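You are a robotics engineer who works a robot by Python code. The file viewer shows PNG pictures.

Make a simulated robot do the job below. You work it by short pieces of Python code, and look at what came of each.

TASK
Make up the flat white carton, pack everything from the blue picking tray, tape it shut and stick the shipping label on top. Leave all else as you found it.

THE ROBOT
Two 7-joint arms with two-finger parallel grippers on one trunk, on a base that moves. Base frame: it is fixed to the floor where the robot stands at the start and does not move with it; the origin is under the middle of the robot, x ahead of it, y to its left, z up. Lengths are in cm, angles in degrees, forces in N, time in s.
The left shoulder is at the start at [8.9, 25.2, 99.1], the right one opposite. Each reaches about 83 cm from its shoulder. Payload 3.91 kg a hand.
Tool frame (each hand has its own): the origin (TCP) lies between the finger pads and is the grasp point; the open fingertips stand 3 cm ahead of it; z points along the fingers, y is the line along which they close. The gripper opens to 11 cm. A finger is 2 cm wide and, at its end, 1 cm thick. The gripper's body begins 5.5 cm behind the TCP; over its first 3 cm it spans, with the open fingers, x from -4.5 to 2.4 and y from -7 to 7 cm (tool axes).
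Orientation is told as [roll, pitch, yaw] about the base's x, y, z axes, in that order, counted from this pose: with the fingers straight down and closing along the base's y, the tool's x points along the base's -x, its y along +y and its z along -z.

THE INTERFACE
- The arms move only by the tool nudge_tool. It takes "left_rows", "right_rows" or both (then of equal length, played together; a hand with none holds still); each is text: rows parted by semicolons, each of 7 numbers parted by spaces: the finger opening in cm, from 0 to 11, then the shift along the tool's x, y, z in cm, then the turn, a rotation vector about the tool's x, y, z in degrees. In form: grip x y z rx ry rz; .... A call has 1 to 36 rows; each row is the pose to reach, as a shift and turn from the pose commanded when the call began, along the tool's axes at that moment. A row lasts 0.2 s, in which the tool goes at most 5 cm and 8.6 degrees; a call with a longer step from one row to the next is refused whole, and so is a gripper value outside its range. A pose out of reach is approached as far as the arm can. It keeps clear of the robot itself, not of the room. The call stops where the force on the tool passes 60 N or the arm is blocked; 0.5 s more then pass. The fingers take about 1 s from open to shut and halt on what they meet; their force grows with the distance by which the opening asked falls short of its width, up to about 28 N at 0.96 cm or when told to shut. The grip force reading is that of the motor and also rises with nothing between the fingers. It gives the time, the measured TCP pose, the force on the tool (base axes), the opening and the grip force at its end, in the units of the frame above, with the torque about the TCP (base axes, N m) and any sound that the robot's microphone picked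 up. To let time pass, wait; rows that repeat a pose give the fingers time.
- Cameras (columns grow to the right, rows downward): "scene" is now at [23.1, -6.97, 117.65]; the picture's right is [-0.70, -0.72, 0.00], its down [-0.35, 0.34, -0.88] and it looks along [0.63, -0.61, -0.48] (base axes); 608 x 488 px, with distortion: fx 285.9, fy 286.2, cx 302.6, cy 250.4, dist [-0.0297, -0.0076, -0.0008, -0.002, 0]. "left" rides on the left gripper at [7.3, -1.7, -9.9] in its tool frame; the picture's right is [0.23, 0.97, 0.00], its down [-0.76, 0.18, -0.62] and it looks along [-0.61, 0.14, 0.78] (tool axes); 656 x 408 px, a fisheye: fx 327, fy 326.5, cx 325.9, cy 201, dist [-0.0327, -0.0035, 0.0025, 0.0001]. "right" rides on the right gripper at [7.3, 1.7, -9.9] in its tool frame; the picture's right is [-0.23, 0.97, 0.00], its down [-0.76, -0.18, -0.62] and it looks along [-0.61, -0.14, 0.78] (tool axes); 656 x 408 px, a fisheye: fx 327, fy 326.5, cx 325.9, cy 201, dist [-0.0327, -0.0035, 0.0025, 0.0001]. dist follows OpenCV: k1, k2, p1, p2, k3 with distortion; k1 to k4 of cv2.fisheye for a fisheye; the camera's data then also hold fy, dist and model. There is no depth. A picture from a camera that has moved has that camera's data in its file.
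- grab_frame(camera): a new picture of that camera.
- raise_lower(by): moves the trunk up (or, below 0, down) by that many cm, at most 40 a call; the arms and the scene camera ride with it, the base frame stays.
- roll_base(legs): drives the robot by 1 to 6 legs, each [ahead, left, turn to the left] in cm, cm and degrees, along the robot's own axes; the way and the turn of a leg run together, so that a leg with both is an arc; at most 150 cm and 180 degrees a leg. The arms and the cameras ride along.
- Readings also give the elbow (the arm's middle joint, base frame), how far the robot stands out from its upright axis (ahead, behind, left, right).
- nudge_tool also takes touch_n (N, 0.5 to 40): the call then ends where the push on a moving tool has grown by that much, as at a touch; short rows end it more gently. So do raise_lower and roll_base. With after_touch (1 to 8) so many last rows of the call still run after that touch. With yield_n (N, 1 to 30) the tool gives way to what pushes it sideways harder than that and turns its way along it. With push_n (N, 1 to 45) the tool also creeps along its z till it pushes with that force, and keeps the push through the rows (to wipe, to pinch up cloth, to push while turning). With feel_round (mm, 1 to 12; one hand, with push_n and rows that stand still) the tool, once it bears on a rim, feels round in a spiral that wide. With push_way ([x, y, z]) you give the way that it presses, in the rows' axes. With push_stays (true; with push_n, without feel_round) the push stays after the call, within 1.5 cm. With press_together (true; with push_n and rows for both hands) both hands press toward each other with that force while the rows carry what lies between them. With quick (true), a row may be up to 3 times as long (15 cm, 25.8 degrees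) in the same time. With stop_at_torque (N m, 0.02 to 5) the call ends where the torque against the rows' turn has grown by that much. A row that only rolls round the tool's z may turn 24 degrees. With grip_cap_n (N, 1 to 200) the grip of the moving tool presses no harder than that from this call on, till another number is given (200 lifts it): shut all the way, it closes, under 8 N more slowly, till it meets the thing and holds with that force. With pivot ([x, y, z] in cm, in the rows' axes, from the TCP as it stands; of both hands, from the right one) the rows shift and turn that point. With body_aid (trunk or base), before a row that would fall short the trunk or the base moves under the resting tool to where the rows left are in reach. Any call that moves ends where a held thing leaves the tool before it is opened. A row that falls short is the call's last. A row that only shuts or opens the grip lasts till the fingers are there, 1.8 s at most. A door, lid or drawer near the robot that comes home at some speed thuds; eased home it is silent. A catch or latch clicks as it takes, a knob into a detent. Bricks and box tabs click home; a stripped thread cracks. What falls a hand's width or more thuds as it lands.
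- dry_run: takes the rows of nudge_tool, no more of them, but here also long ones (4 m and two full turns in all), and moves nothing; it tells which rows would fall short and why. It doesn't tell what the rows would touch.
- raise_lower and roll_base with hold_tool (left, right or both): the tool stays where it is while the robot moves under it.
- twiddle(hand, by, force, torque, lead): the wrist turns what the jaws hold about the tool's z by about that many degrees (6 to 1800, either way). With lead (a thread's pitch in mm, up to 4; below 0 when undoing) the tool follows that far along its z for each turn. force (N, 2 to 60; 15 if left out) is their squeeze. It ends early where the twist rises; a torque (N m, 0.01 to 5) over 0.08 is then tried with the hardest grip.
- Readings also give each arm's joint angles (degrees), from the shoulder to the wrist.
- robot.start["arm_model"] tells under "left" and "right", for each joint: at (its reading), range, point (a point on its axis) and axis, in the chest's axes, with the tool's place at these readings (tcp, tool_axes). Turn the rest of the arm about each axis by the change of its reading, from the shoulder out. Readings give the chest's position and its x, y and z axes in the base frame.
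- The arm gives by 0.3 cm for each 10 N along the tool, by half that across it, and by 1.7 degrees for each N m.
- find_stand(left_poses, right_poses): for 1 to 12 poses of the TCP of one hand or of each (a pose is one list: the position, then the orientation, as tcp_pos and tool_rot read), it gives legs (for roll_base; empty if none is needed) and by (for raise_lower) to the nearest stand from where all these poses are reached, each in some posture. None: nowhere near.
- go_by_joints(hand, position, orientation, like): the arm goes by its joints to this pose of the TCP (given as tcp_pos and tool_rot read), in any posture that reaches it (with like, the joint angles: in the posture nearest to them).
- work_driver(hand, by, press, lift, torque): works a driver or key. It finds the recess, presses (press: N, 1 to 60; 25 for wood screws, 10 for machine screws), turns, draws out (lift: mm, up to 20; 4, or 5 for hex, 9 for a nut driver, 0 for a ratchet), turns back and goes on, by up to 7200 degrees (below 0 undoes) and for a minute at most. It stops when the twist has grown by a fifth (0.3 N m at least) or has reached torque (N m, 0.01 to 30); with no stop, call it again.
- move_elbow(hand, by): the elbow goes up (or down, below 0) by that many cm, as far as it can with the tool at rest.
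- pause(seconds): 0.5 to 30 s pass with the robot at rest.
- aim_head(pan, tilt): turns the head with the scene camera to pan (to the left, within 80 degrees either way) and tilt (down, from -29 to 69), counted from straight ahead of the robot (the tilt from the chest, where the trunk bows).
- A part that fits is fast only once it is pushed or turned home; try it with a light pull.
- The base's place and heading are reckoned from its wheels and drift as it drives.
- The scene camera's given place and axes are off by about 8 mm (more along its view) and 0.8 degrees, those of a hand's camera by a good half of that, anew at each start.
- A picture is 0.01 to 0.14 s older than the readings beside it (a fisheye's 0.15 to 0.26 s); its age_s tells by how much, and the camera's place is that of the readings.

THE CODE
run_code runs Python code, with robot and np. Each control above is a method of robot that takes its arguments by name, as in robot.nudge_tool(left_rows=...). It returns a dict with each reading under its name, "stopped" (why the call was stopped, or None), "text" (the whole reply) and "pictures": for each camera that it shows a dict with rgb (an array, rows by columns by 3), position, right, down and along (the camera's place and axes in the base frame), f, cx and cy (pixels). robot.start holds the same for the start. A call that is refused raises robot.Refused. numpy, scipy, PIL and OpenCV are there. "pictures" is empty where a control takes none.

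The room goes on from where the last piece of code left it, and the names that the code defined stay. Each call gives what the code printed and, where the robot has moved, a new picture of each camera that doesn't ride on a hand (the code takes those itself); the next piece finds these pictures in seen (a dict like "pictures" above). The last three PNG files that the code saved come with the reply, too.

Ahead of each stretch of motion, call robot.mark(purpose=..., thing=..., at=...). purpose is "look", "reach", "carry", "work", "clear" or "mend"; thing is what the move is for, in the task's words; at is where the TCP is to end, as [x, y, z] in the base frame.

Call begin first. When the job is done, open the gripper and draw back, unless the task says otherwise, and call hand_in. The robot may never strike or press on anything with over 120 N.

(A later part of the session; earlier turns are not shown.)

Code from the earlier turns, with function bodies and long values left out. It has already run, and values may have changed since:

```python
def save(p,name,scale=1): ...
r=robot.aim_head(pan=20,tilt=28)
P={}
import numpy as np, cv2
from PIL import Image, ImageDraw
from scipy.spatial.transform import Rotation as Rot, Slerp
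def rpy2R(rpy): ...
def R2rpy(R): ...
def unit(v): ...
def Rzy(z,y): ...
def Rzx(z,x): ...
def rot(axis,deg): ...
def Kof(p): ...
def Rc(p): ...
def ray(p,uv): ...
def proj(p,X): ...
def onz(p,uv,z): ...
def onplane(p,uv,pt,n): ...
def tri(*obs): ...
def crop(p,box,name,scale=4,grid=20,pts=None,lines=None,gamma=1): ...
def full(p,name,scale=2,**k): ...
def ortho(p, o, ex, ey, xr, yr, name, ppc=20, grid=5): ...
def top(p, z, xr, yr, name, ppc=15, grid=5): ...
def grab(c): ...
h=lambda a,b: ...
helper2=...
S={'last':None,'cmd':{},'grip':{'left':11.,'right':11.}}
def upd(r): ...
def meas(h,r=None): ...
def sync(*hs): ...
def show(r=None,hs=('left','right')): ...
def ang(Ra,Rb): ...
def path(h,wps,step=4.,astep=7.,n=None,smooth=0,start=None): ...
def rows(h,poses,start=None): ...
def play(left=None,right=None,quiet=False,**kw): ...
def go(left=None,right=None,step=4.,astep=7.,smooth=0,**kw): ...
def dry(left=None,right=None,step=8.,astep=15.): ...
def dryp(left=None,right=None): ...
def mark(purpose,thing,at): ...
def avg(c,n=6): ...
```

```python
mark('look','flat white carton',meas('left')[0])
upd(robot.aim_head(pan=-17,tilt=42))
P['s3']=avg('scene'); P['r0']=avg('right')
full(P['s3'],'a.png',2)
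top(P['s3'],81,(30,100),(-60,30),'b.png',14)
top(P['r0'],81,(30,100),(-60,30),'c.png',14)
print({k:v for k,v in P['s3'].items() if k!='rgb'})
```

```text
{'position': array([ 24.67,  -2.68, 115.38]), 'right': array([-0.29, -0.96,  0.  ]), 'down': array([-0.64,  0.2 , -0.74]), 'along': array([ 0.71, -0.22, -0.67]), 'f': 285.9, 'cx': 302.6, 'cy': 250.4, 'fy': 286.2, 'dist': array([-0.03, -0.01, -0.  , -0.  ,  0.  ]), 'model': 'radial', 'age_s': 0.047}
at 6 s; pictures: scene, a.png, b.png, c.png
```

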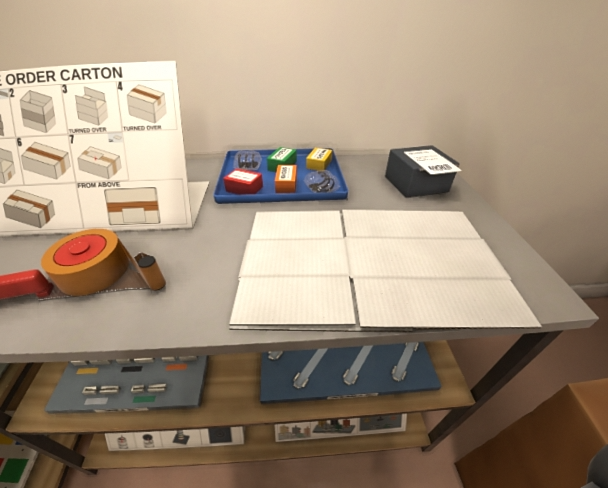

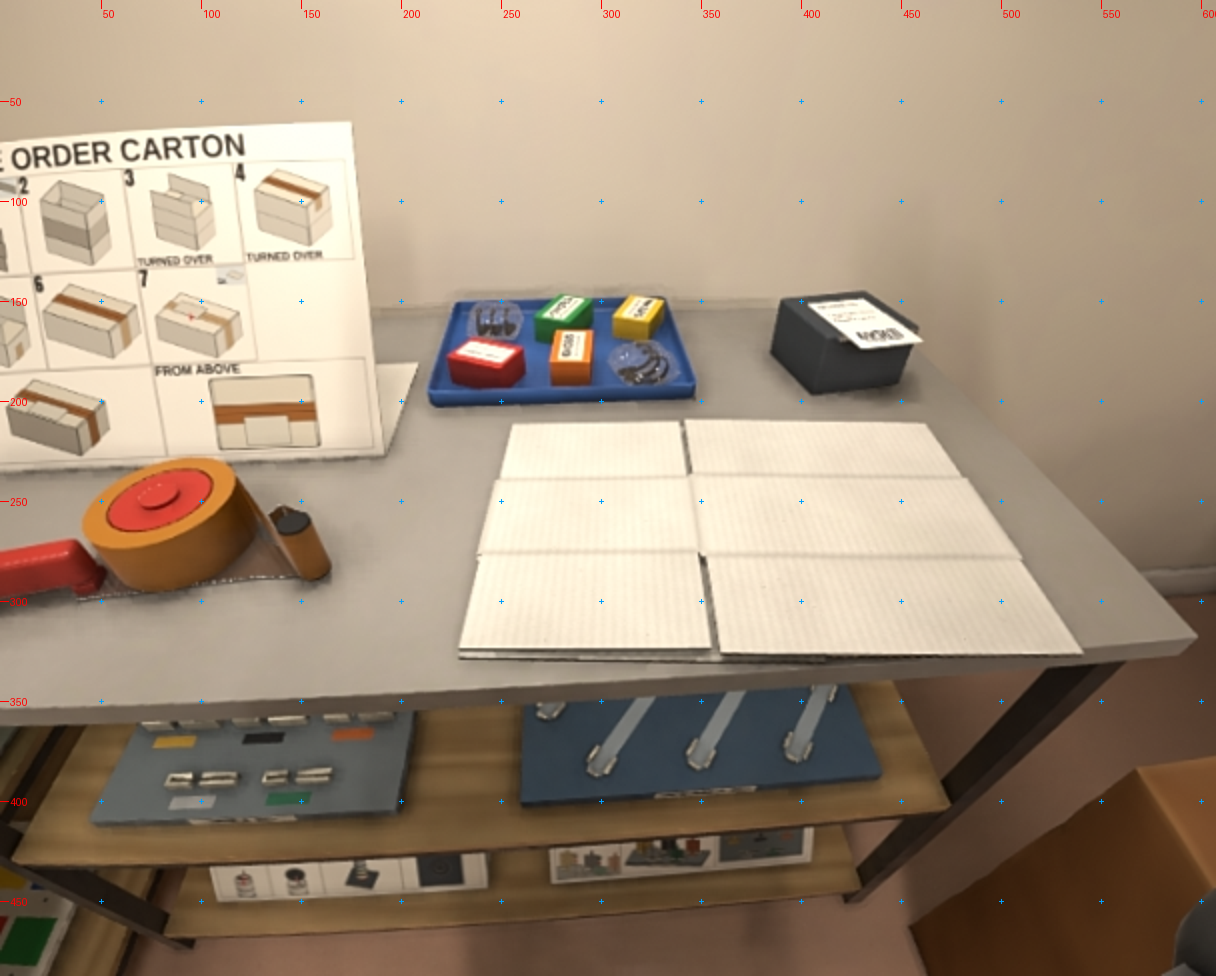

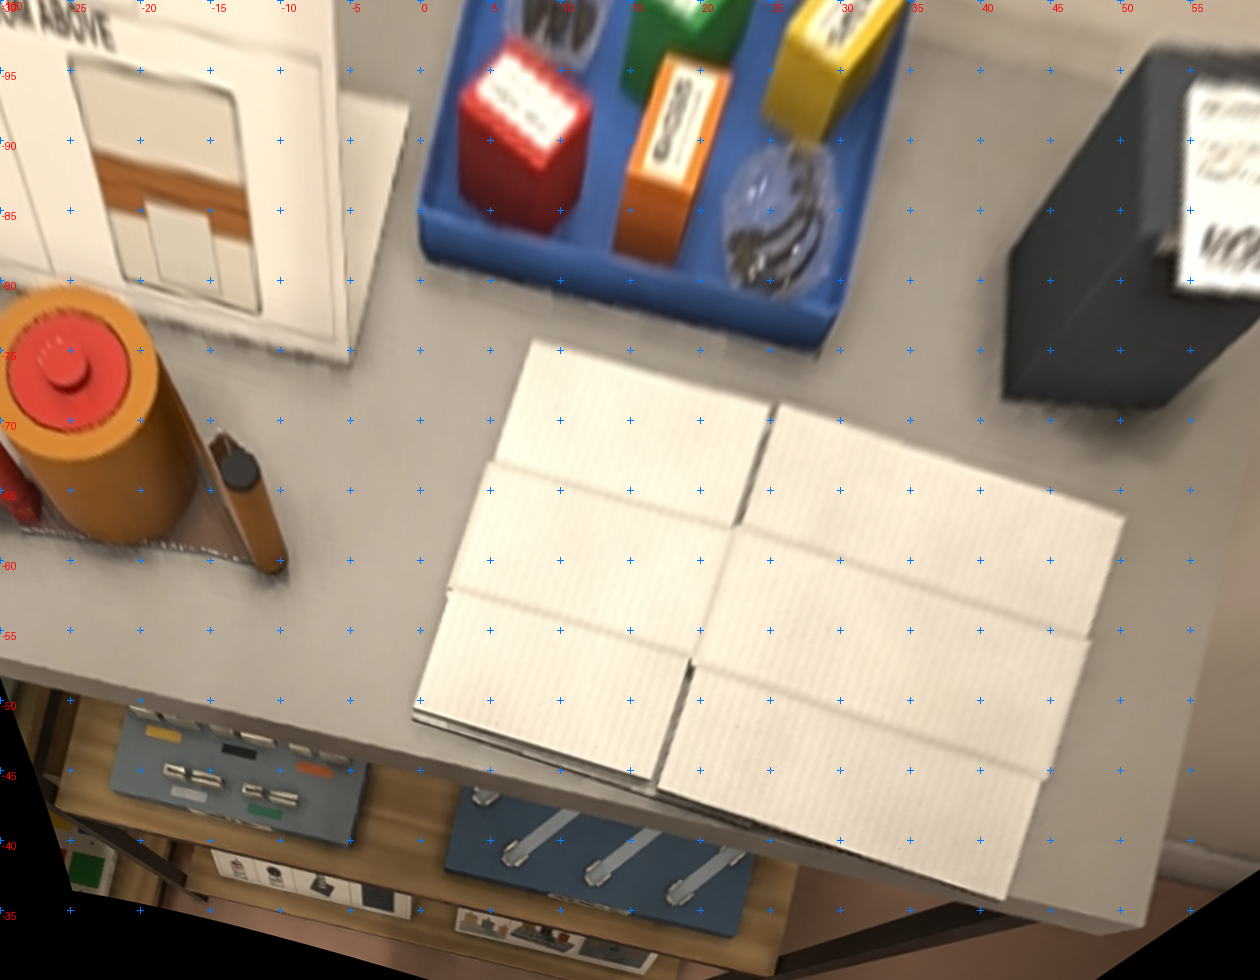

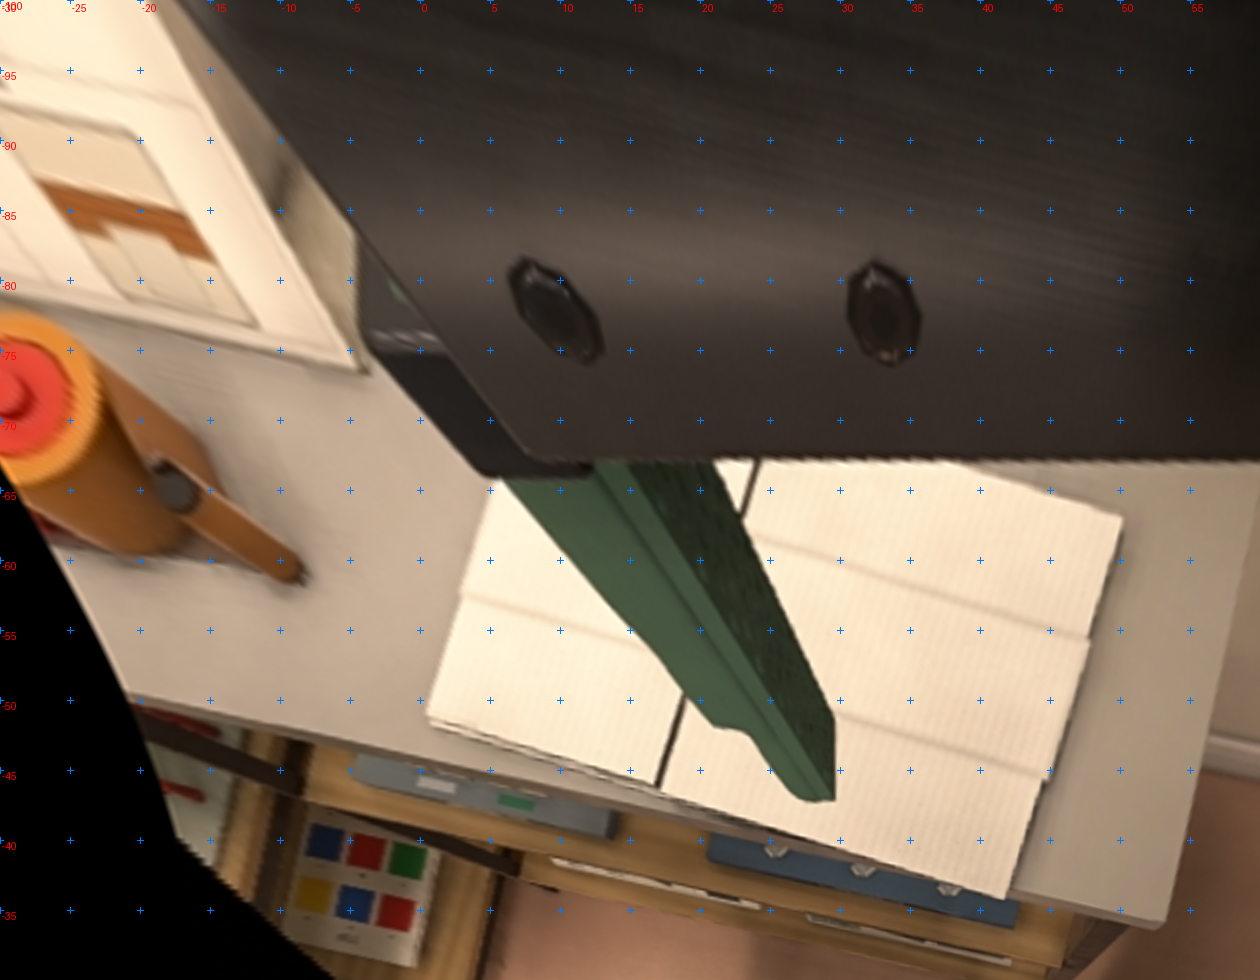

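```python
crop(P['s3'],(220,260,400,345),'a.png',8,grid=20)
crop(P['s3'],(380,260,560,345),'b.png',8,grid=20)
crop(P['l2'],(0,0,140,150),'c.png',7,grid=20)
```

```text
at 6 s; pictures: a.png, b.png, c.png
```

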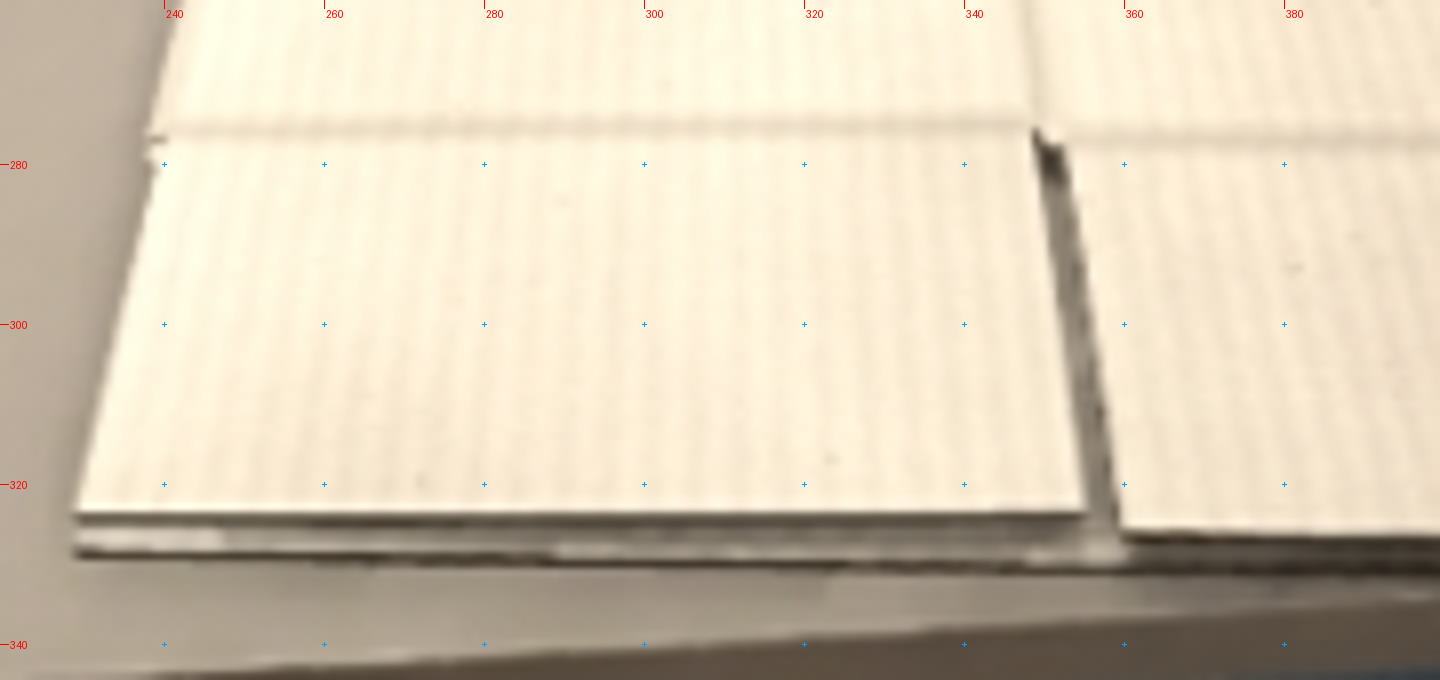

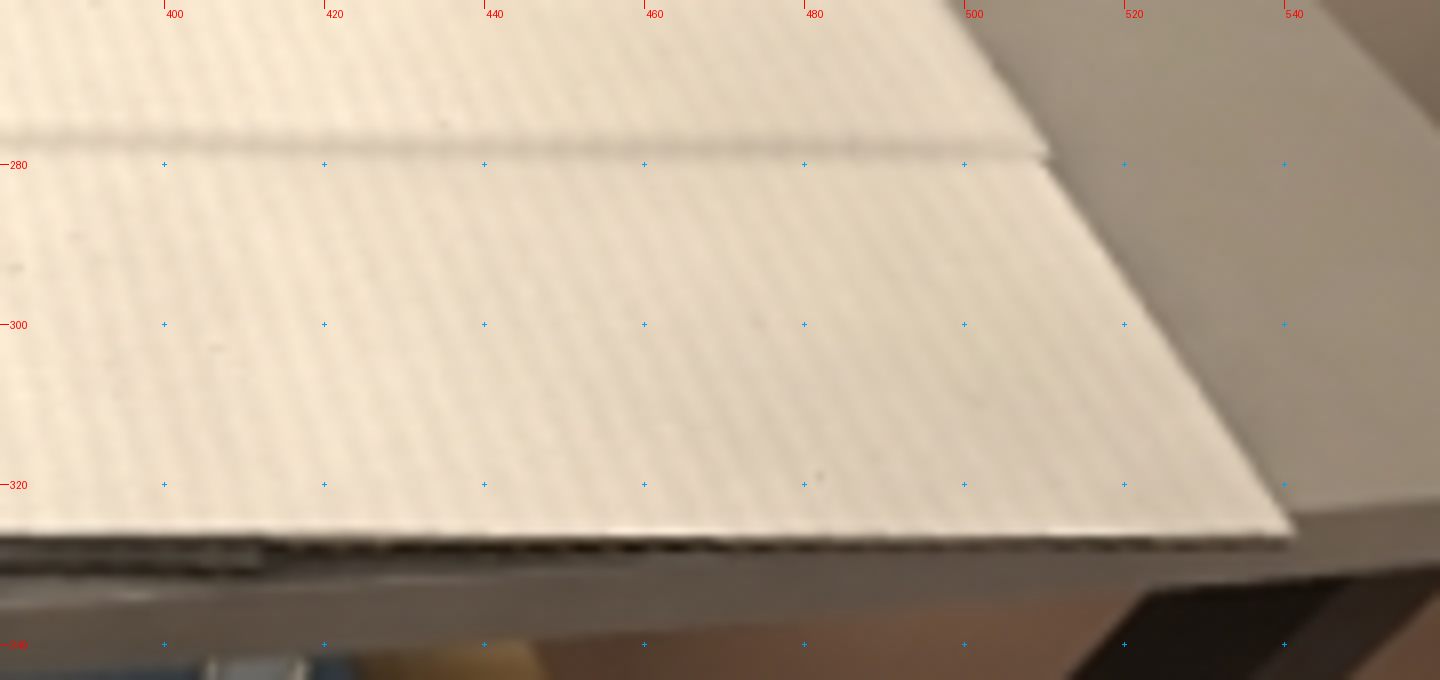

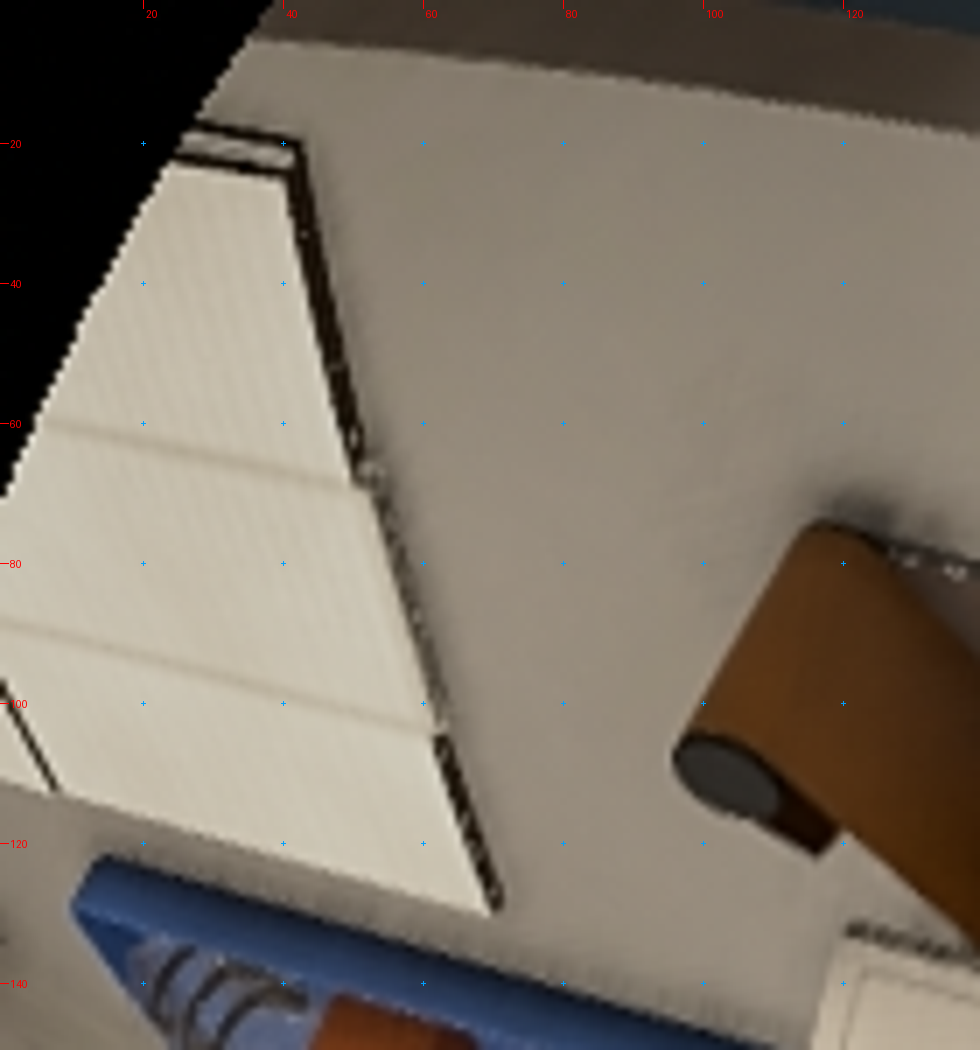

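```python
crop(P['l0'],(0,0,350,280),'a.png',4,grid=20)
crop(P['r0'],(235,60,656,260),'b.png',3.5,grid=20)
crop(P['s3'],(205,135,475,215),'c.png',5.5,grid=20)
```

```text
at 6 s; pictures: a.png, b.png, c.png
```

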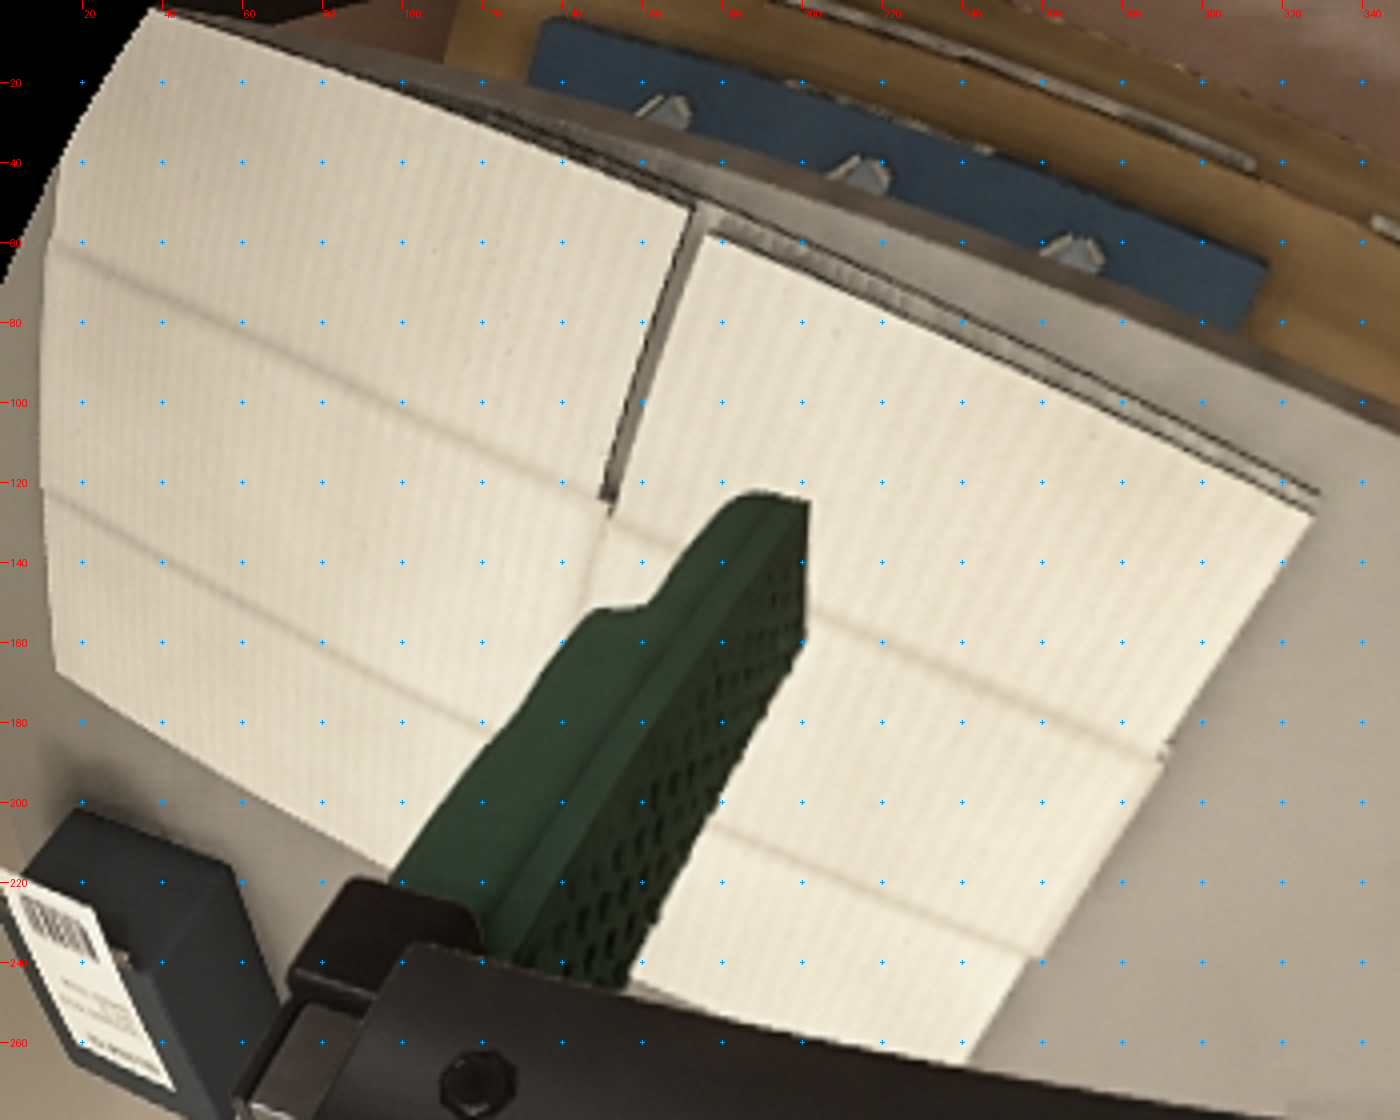

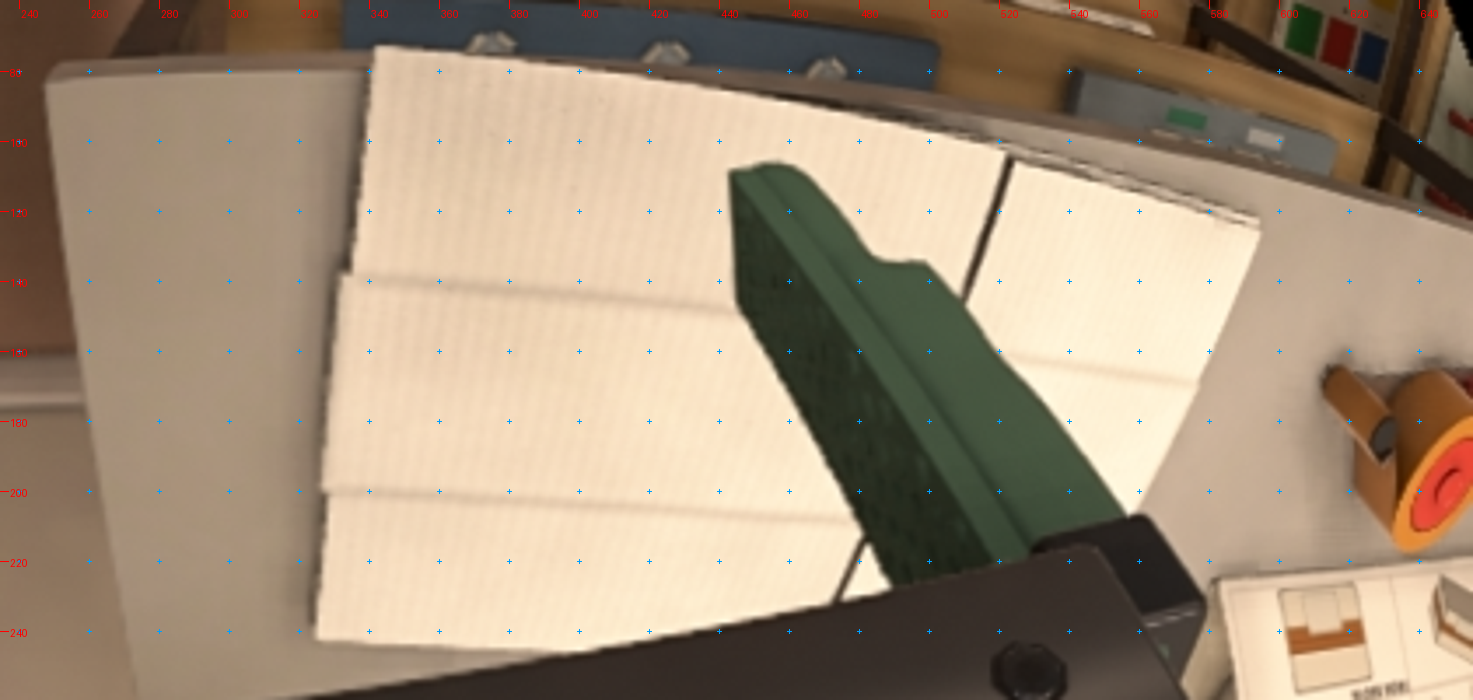

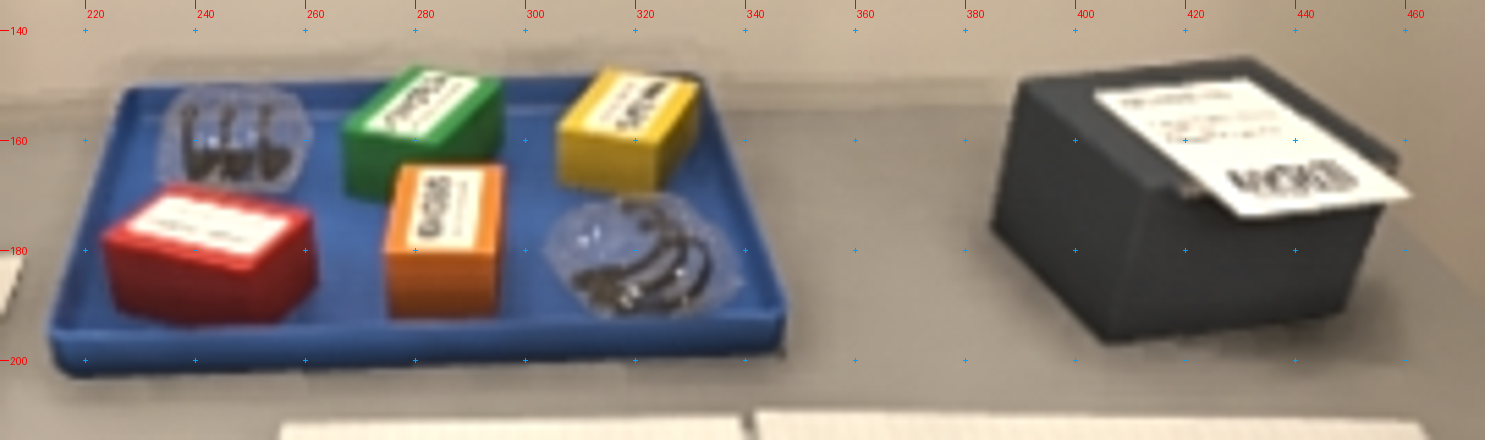

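```python
st=robot.start
def toolpts(pose,pts): return pose[0]+np.array(pts,float)@pose[1].T
tips=[[sx,sy*5.5,3] for sx in(-1,1) for sy in (-1,1)]+[[sx,sy*6.5,3] for sx in(-1,1) for sy in (-1,1)]
L0=meas('left',st); Rr0=meas('right',st); L2=meas('left')
crop(P['l2'],(170,100,480,230),'a.png',4.5,pts=toolpts(L2,tips))
crop(P['r0'],(170,90,480,220),'b.png',4.5,pts=toolpts(Rr0,tips))
ims=[]
crop(P['s0'],(410,150,530,240),'t1.png',6,pts=toolpts(Rr0,tips))
crop(P['s0'],(80,300,200,390),'t2.png',6,pts=toolpts(L0,tips))
crop(P['s1'],(320,300,440,390),'t3.png',6,pts=toolpts(L0,tips))
crop(P['s1'],(488,350,608,440),'t4.png',6,pts=toolpts(L0,tips))
def mosaic(names,out,cols=2):
    ims=[Image.open(n) for n in names]; w=max(i.width for i in ims); h=max(i.height for i in ims)
    M=Image.new('RGB',(w*cols,h*int(np.ceil(len(ims)/cols))))
    for k,i in enumerate(ims): M.paste(i,(w*(k%cols),h*(k//cols)))
    M.save(out)
    import os
    for n in names: os.remove(n)
mosaic(['t1.png','t2.png','t3.png','t4.png'],'c.png')
```

```text
at 6 s; pictures: a.png, b.png, c.png
```

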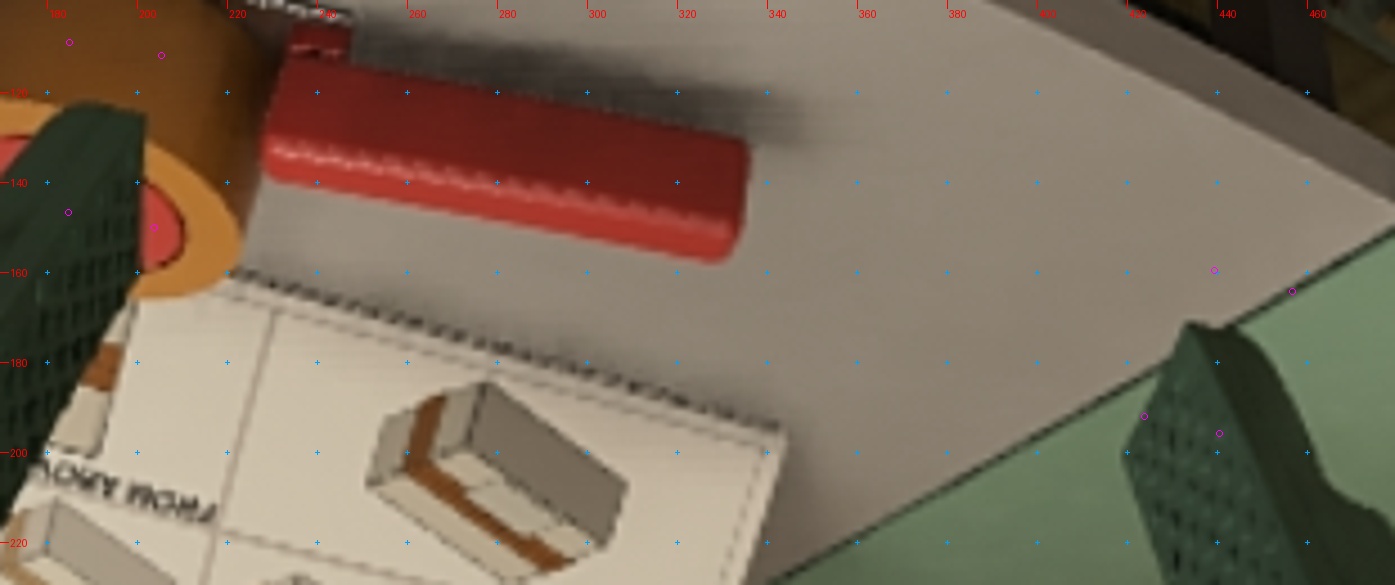

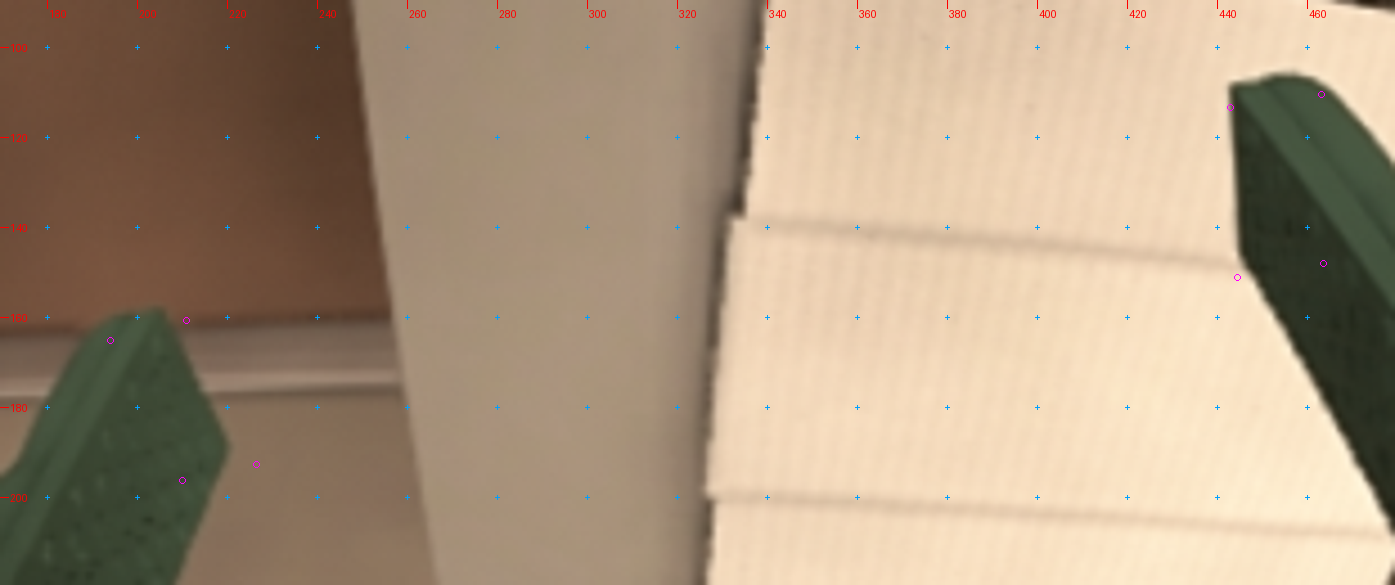

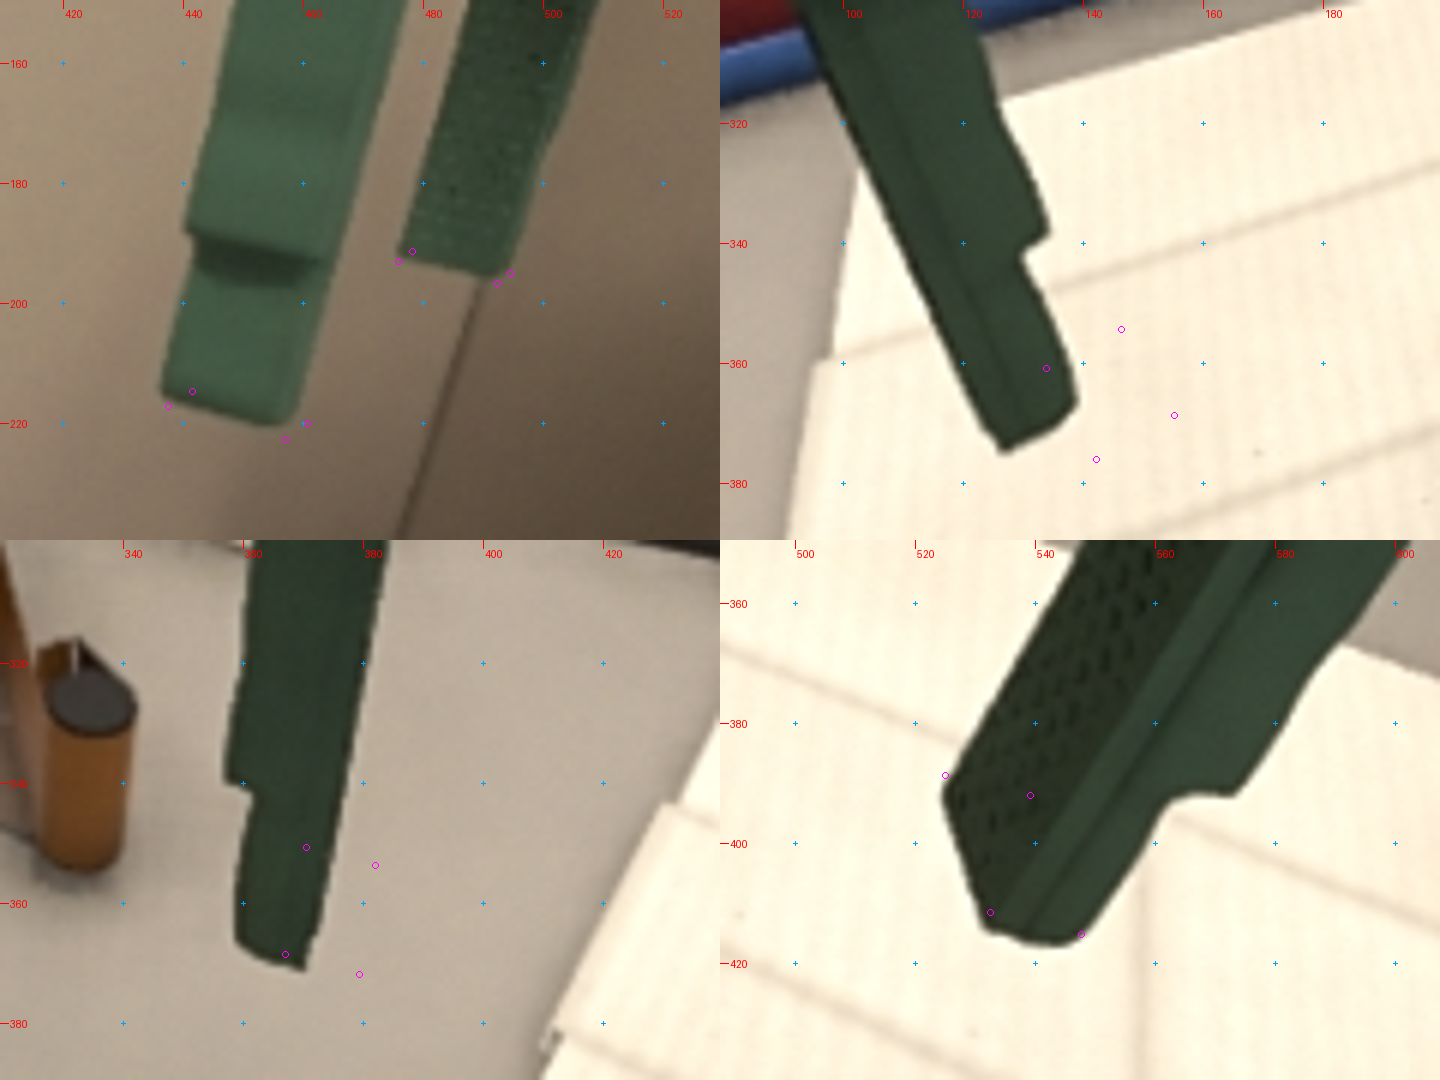

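```python
from scipy.optimize import least_squares
CAL={'s':np.zeros(6),'l':np.zeros(6),'r':np.zeros(6)}
def corr(p,e):
    q=dict(p); R=Rc(p); q['position']=np.array(p['position'])+R@e[:3]; R2=R@Rot.from_rotvec(np.radians(e[3:])).as_matrix()
    q['right'],q['down'],q['along']=R2.T; return q
RAW=dict(P)
h=lambda a,b:(a/2-.5,b/2-.5)
obs={'NL':{'s3':(228.9,323.5),'l0':(327.75,129.25),'r0':(594.5,125.2),'l2':(40.4,24.9),'s0':h(166,962),'s2':h(779,861)},
'SNR':{'s3':(355.1,323.4),'l0':(176.25,58.5),'s0':h(474,833)},
'LNL':{'s3':(359.75,326.25),'l0':(172,52),'r0':(521.9,103.8),'s0':h(486,832)},
'slot':{'s3':(348.6,275.4),'l0':(152.5,128.75),'s0':h(445,727),'s2':h(1112,903)},
'LCN':{'s3':(237.9,276.2),'l0':(290.75,190),'r0':(577.1,169.5),'l2':(51.8,69.8),'s0':h(176,824),'s2':h(822,764)},
'LCF':{'s3':(247,239.5),'l0':(259.75,239),'l2':(62.6,104.5),'s0':h(191,720),'s2':h(860,688)},
'NR':{'s3':(541.5,326.4),'l0':(37,1.75),'r0':(341.9,72.6),'s0':h(792,695)},
'RCN':{'s3':(510.75,279.1),'l0':(11.5,59.75),'r0':(331.9,138.1),'s0':h(730,629)},
'RCF':{'s3':(483,238.5),'l0':(9.5,121.25),'r0':(326.5,199.5),'s0':h(672,571)},
'FR':{'s3':(462.7,211.2),'l0':(13.5,167.5),'r0':(324.8,242.1),'s0':h(630,532)},
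'FL':{'s3':(255.4,211.6),'l2':(69.9,129.9),'s2':h(892,634)},
'TR':{'s3':h(1197,635),'r0':(247.9,82.5),'s0':h(867,648)},
'TL':{'l0':h(1192,508),'l2':h(967,297),'s2':h(248,594)},
'cardBR':{'s3':h(384,455),'s2':h(756,611),'l2':(120,132),'r0':(581,225)},
'cardBL':{'s2':h(458,507),'l2':(344,196)},
}
known=[('l2',toolpts(L2,[[1,-5.5,3],[-1,-5.5,3],[1,5.5,3],[-1,5.5,3]]),[(201.75,124.75),(201,159.5),(433.5,171.05),(418.6,200.6)]),
('r0',toolpts(Rr0,[[1,-5.5,3],[-1,-5.5,3],[1,5.5,3],[-1,5.5,3]]),[(205.5,157.9),(220.6,188.8),(442.8,108.6),(444.8,146.4)]),
('s1',toolpts(L0,[[1,-5.5,3],[-1,-5.5,3],[1,5.5,3]]),[(531.3,414.5),(524.5,391.7),(370.3,371.3)]),
('s0',toolpts(L0,[[1,-5.5,3]]),[(126.7,375.2)]),
('s0',toolpts(Rr0,[[-1,-5.5,3],[1,-5.5,3]]),[(475.7,192.5),(492.3,196)])]
def bundle():
    names=list(obs); X0=np.array([tri(*[(RAW[k],uv) for k,uv in obs[n].items()])[0] for n in names])
    def res(x):
        C={c:x[6*i:6*i+6] for i,c in enumerate('slr')}; X=x[18:].reshape(-1,3); Q={k:corr(RAW[k],C[k[0]]) for k in RAW}; o=[]
        for n,Xi in zip(names,X):
            for k,uv in obs[n].items(): o+=list((proj(Q[k],Xi)[0]-uv)/.7)
        for k,W,uv in known: o+=list(((proj(Q[k],W)-np.array(uv))/1.5).ravel())
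        o+=list(C['s']/.8)+list(C['l']/.45)+list(C['r']/.45)
        return np.array(o)
    s=least_squares(res,np.r_[np.zeros(18),X0.ravel()],loss='soft_l1')
    for i,c in enumerate('slr'): CAL[c]=s.x[6*i:6*i+6]
    print(CAL, 'rms',np.sqrt(np.mean(s.fun**2)))
    W=dict(zip(names,s.x[18:].reshape(-1,3)))
    for k in RAW: P[k]=corr(RAW[k],CAL[k[0]])
    for n in names: print(n,W[n],{k:tuple((proj(P[k],W[n])[0]-uv).round(1).tolist()) for k,uv in obs[n].items()})
    for k,X,uv in known: print(k,(proj(P[k],X)-np.array(uv)).ravel())
    return W
W=bundle()
```

```text
{'s': array([ 0.78,  0.61,  0.7 ,  0.77, -0.06, -0.35]), 'l': array([ 0.34, -0.32, -0.33,  0.41, -0.23,  0.26]), 'r': array([ 0.22,  0.09,  0.4 , -0.09, -0.31,  0.15])} rms 2.0470674868743632
NL [49.8  -0.38 80.23] {'s3': (-0.0, 0.4), 'l0': (0.3, 0.2), 'r0': (-0.7, 0.4), 'l2': (-0.3, -0.1), 's0': (-0.3, -0.5), 's2': (-0.1, 0.7)}
SNR [ 44.22 -17.    81.18] {'s3': (-0.4, 0.1), 'l0': (0.3, -0.3), 's0': (0.3, -0.9)}
LNL [ 43.65 -17.53  81.17] {'s3': (0.2, -0.3), 'l0': (0.3, 0.6), 'r0': (0.1, -1.9), 's0': (0.2, -0.0)}
slot [ 52.82 -19.85  81.15] {'s3': (0.0, 0.3), 'l0': (0.4, 0.9), 's0': (-0.2, 0.1), 's2': (0.7, 0.3)}
LCN [58.47 -2.8  80.38] {'s3': (0.2, 0.3), 'l0': (0.9, 0.9), 'r0': (-0.3, 0.0), 'l2': (-0.4, -1.0), 's0': (0.1, 0.2), 's2': (0.8, -0.6)}
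LCF [67.63 -5.66 80.38] {'s3': (0.2, -0.0), 'l0': (1.0, 1.0), 'l2': (-0.1, -0.5), 's0': (0.3, 0.5), 's2': (0.6, -0.4)}
NR [ 36.02 -41.72  81.22] {'s3': (-1.5, -0.6), 'l0': (-14.8, -2.7), 'r0': (-0.2, 0.1), 's0': (0.0, 0.6)}
RCN [ 44.37 -44.83  81.26] {'s3': (0.2, -0.1), 'l0': (0.1, 0.6), 'r0': (-0.0, -0.5), 's0': (-0.1, 0.0)}
RCF [ 54.01 -47.84  81.47] {'s3': (0.2, 0.2), 'l0': (0.0, 0.4), 'r0': (0.0, -0.1), 's0': (0.0, 0.1)}
FR [ 62.55 -50.16  81.67] {'s3': (-0.0, 0.2), 'l0': (-0.0, -0.2), 'r0': (0.0, 0.2), 's0': (-0.2, -0.1)}
FL [76.01 -8.68 80.61] {'s3': (-0.0, 0.5), 'l2': (-0.0, -0.1), 's2': (0.1, -0.5)}
TR [ 34.61 -53.33  80.04] {'s3': (-0.3, 0.2), 'r0': (0.0, -0.0), 's0': (0.3, -0.6)}
TL [61.37 60.34 79.13] {'l0': (-0.5, 0.7), 'l2': (-0.2, -3.0), 's2': (-5.3, -5.9)}
cardBR [75.04  4.36 80.21] {'s3': (0.4, -0.3), 's2': (-0.3, 1.2), 'l2': (0.1, -0.1), 'r0': (0.6, 1.3)}
cardBL [84.08 45.57 80.64] {'s2': (-0.1, -0.7), 'l2': (-0.0, -0.4)}
l2 [-0.27 -1.11 -0.33  0.98 -1.53 -2.59 -1.58 -0.35]
r0 [ 0.07 -0.16  1.21  1.69 -0.2  -0.81 -0.03  0.54]
s1 [-0.26  0.59 -1.24 -0.39  1.58  1.63]
s0 [-0.87 -0.1 ]
s0 [-2.21 -0.38 -2.05 -0.3 ]
at 6 s; pictures: none, as the robot has not moved
```

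```python
del obs['NR']['l0']; del obs['TL']['s2']
W=bundle()
_grab=lambda c: robot.grab_frame(camera=c)['pictures'][c]
def grab(c,n=1):
    ps=[_grab(c) for _ in range(n)]; p=dict(ps[0])
    if n>1: p['rgb']=np.mean([q['rgb'].astype(float) for q in ps],0).round().astype(np.uint8)
    q=corr(p,CAL[c[0]]); q['raw']=p; return q
d=lambda a,b:np.linalg.norm(W[a]-W[b])
print('W',d('LCN','slot'),'L',d('slot','RCN'),'H',d('LCN','LCF'),d('RCN','RCF'),'flap',d('NL','LCN'),d('NR','RCN'),d('FR','RCF'),d('FL','LCF'))
e=W['RCN']-W['LCN']; print('carton dir',np.degrees(np.arctan2(e[0],-e[1])))
e=W['TR']-W['TL']; print('table dir',np.degrees(np.arctan2(e[0],-e[1])))
top(P['s3'],80,(25,110),(-60,40),'b.png',13)
top(P['s2'],80,(40,110),(-20,70),'c.png',14)
```

```text
{'s': array([ 0.71,  0.57,  0.73,  0.66,  0.01, -0.39]), 'l': array([ 0.27, -0.33, -0.4 ,  0.35, -0.05,  0.35]), 'r': array([ 0.24,  0.11,  0.41, -0.  , -0.36,  0.2 ])} rms 0.6900111719816253
NL [49.83 -0.36 80.16] {'s3': (-0.1, 0.3), 'l0': (-0.0, 0.1), 'r0': (-0.7, 0.3), 'l2': (-0.4, -0.1), 's0': (-0.4, -0.4), 's2': (-0.3, 0.5)}
SNR [ 44.21 -16.98  81.13] {'s3': (-0.4, 0.1), 'l0': (0.2, -0.2), 's0': (0.2, -0.9)}
LNL [ 43.65 -17.52  81.12] {'s3': (0.2, -0.3), 'l0': (0.2, 0.6), 'r0': (0.1, -1.9), 's0': (0.2, 0.0)}
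slot [ 52.78 -19.83  81.15] {'s3': (0.1, 0.2), 'l0': (0.2, 0.7), 's0': (-0.3, 0.1), 's2': (0.4, 0.3)}
LCN [58.53 -2.79 80.28] {'s3': (0.1, 0.2), 'l0': (0.6, 0.6), 'r0': (-0.4, 0.0), 'l2': (-0.4, -1.1), 's0': (-0.0, 0.3), 's2': (0.6, -0.7)}
LCF [67.74 -5.67 80.23] {'s3': (0.2, -0.1), 'l0': (0.6, 0.6), 'l2': (-0.1, -0.7), 's0': (0.3, 0.4), 's2': (0.4, -0.5)}
NR [ 35.9  -41.68  81.38] {'s3': (-0.4, -0.6), 'r0': (-0.0, -0.2), 's0': (0.7, 0.2)}
RCN [ 44.36 -44.85  81.18] {'s3': (0.0, 0.1), 'l0': (-0.2, 0.5), 'r0': (-0.0, -0.4), 's0': (-0.1, 0.0)}
RCF [ 54.02 -47.87  81.36] {'s3': (0.1, 0.4), 'l0': (-0.2, 0.4), 'r0': (0.0, -0.1), 's0': (-0.0, 0.1)}
FR [ 62.59 -50.21  81.53] {'s3': (-0.2, 0.3), 'l0': (-0.2, -0.3), 'r0': (-0.0, 0.2), 's0': (-0.2, -0.2)}
FL [76.21 -8.73 80.43] {'s3': (0.1, 0.2), 'l2': (-0.1, -0.2), 's2': (-0.0, -0.6)}
TR [ 34.57 -53.33  80.03] {'s3': (-0.3, 0.4), 'r0': (0.1, 0.1), 's0': (0.4, -0.7)}
TL [61.2  60.32 79.7 ] {'l0': (0.2, 1.3), 'l2': (0.0, -0.5)}
cardBR [75.16  4.37 80.07] {'s3': (0.4, -0.5), 's2': (-0.5, 1.1), 'l2': (0.1, -0.3), 'r0': (0.5, 1.4)}
cardBL [84.45 45.77 80.48] {'s2': (-0.1, -1.3), 'l2': (-0.1, -0.5)}
l2 [ 0.48 -0.77  0.35  1.21 -1.71 -2.64 -1.71 -0.57]
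r0 [ 0.01  0.04  1.18  1.91 -0.3  -0.89 -0.05  0.51]
s1 [ 0.18  0.73 -0.84 -0.29  2.04  1.7 ]
s0 [-0.75 -0.  ]
s0 [-1.92 -0.54 -1.74 -0.43]
W 18.003795414814967 L 26.397785608184225 H 9.64703582472091 10.12194034255549 flap 9.033928091316215 9.031077332199397 8.884099202393761 9.005989820029551
carton dir -18.618469681194583
table dir -13.186337336296678
at 6 s; pictures: b.png, c.png
```

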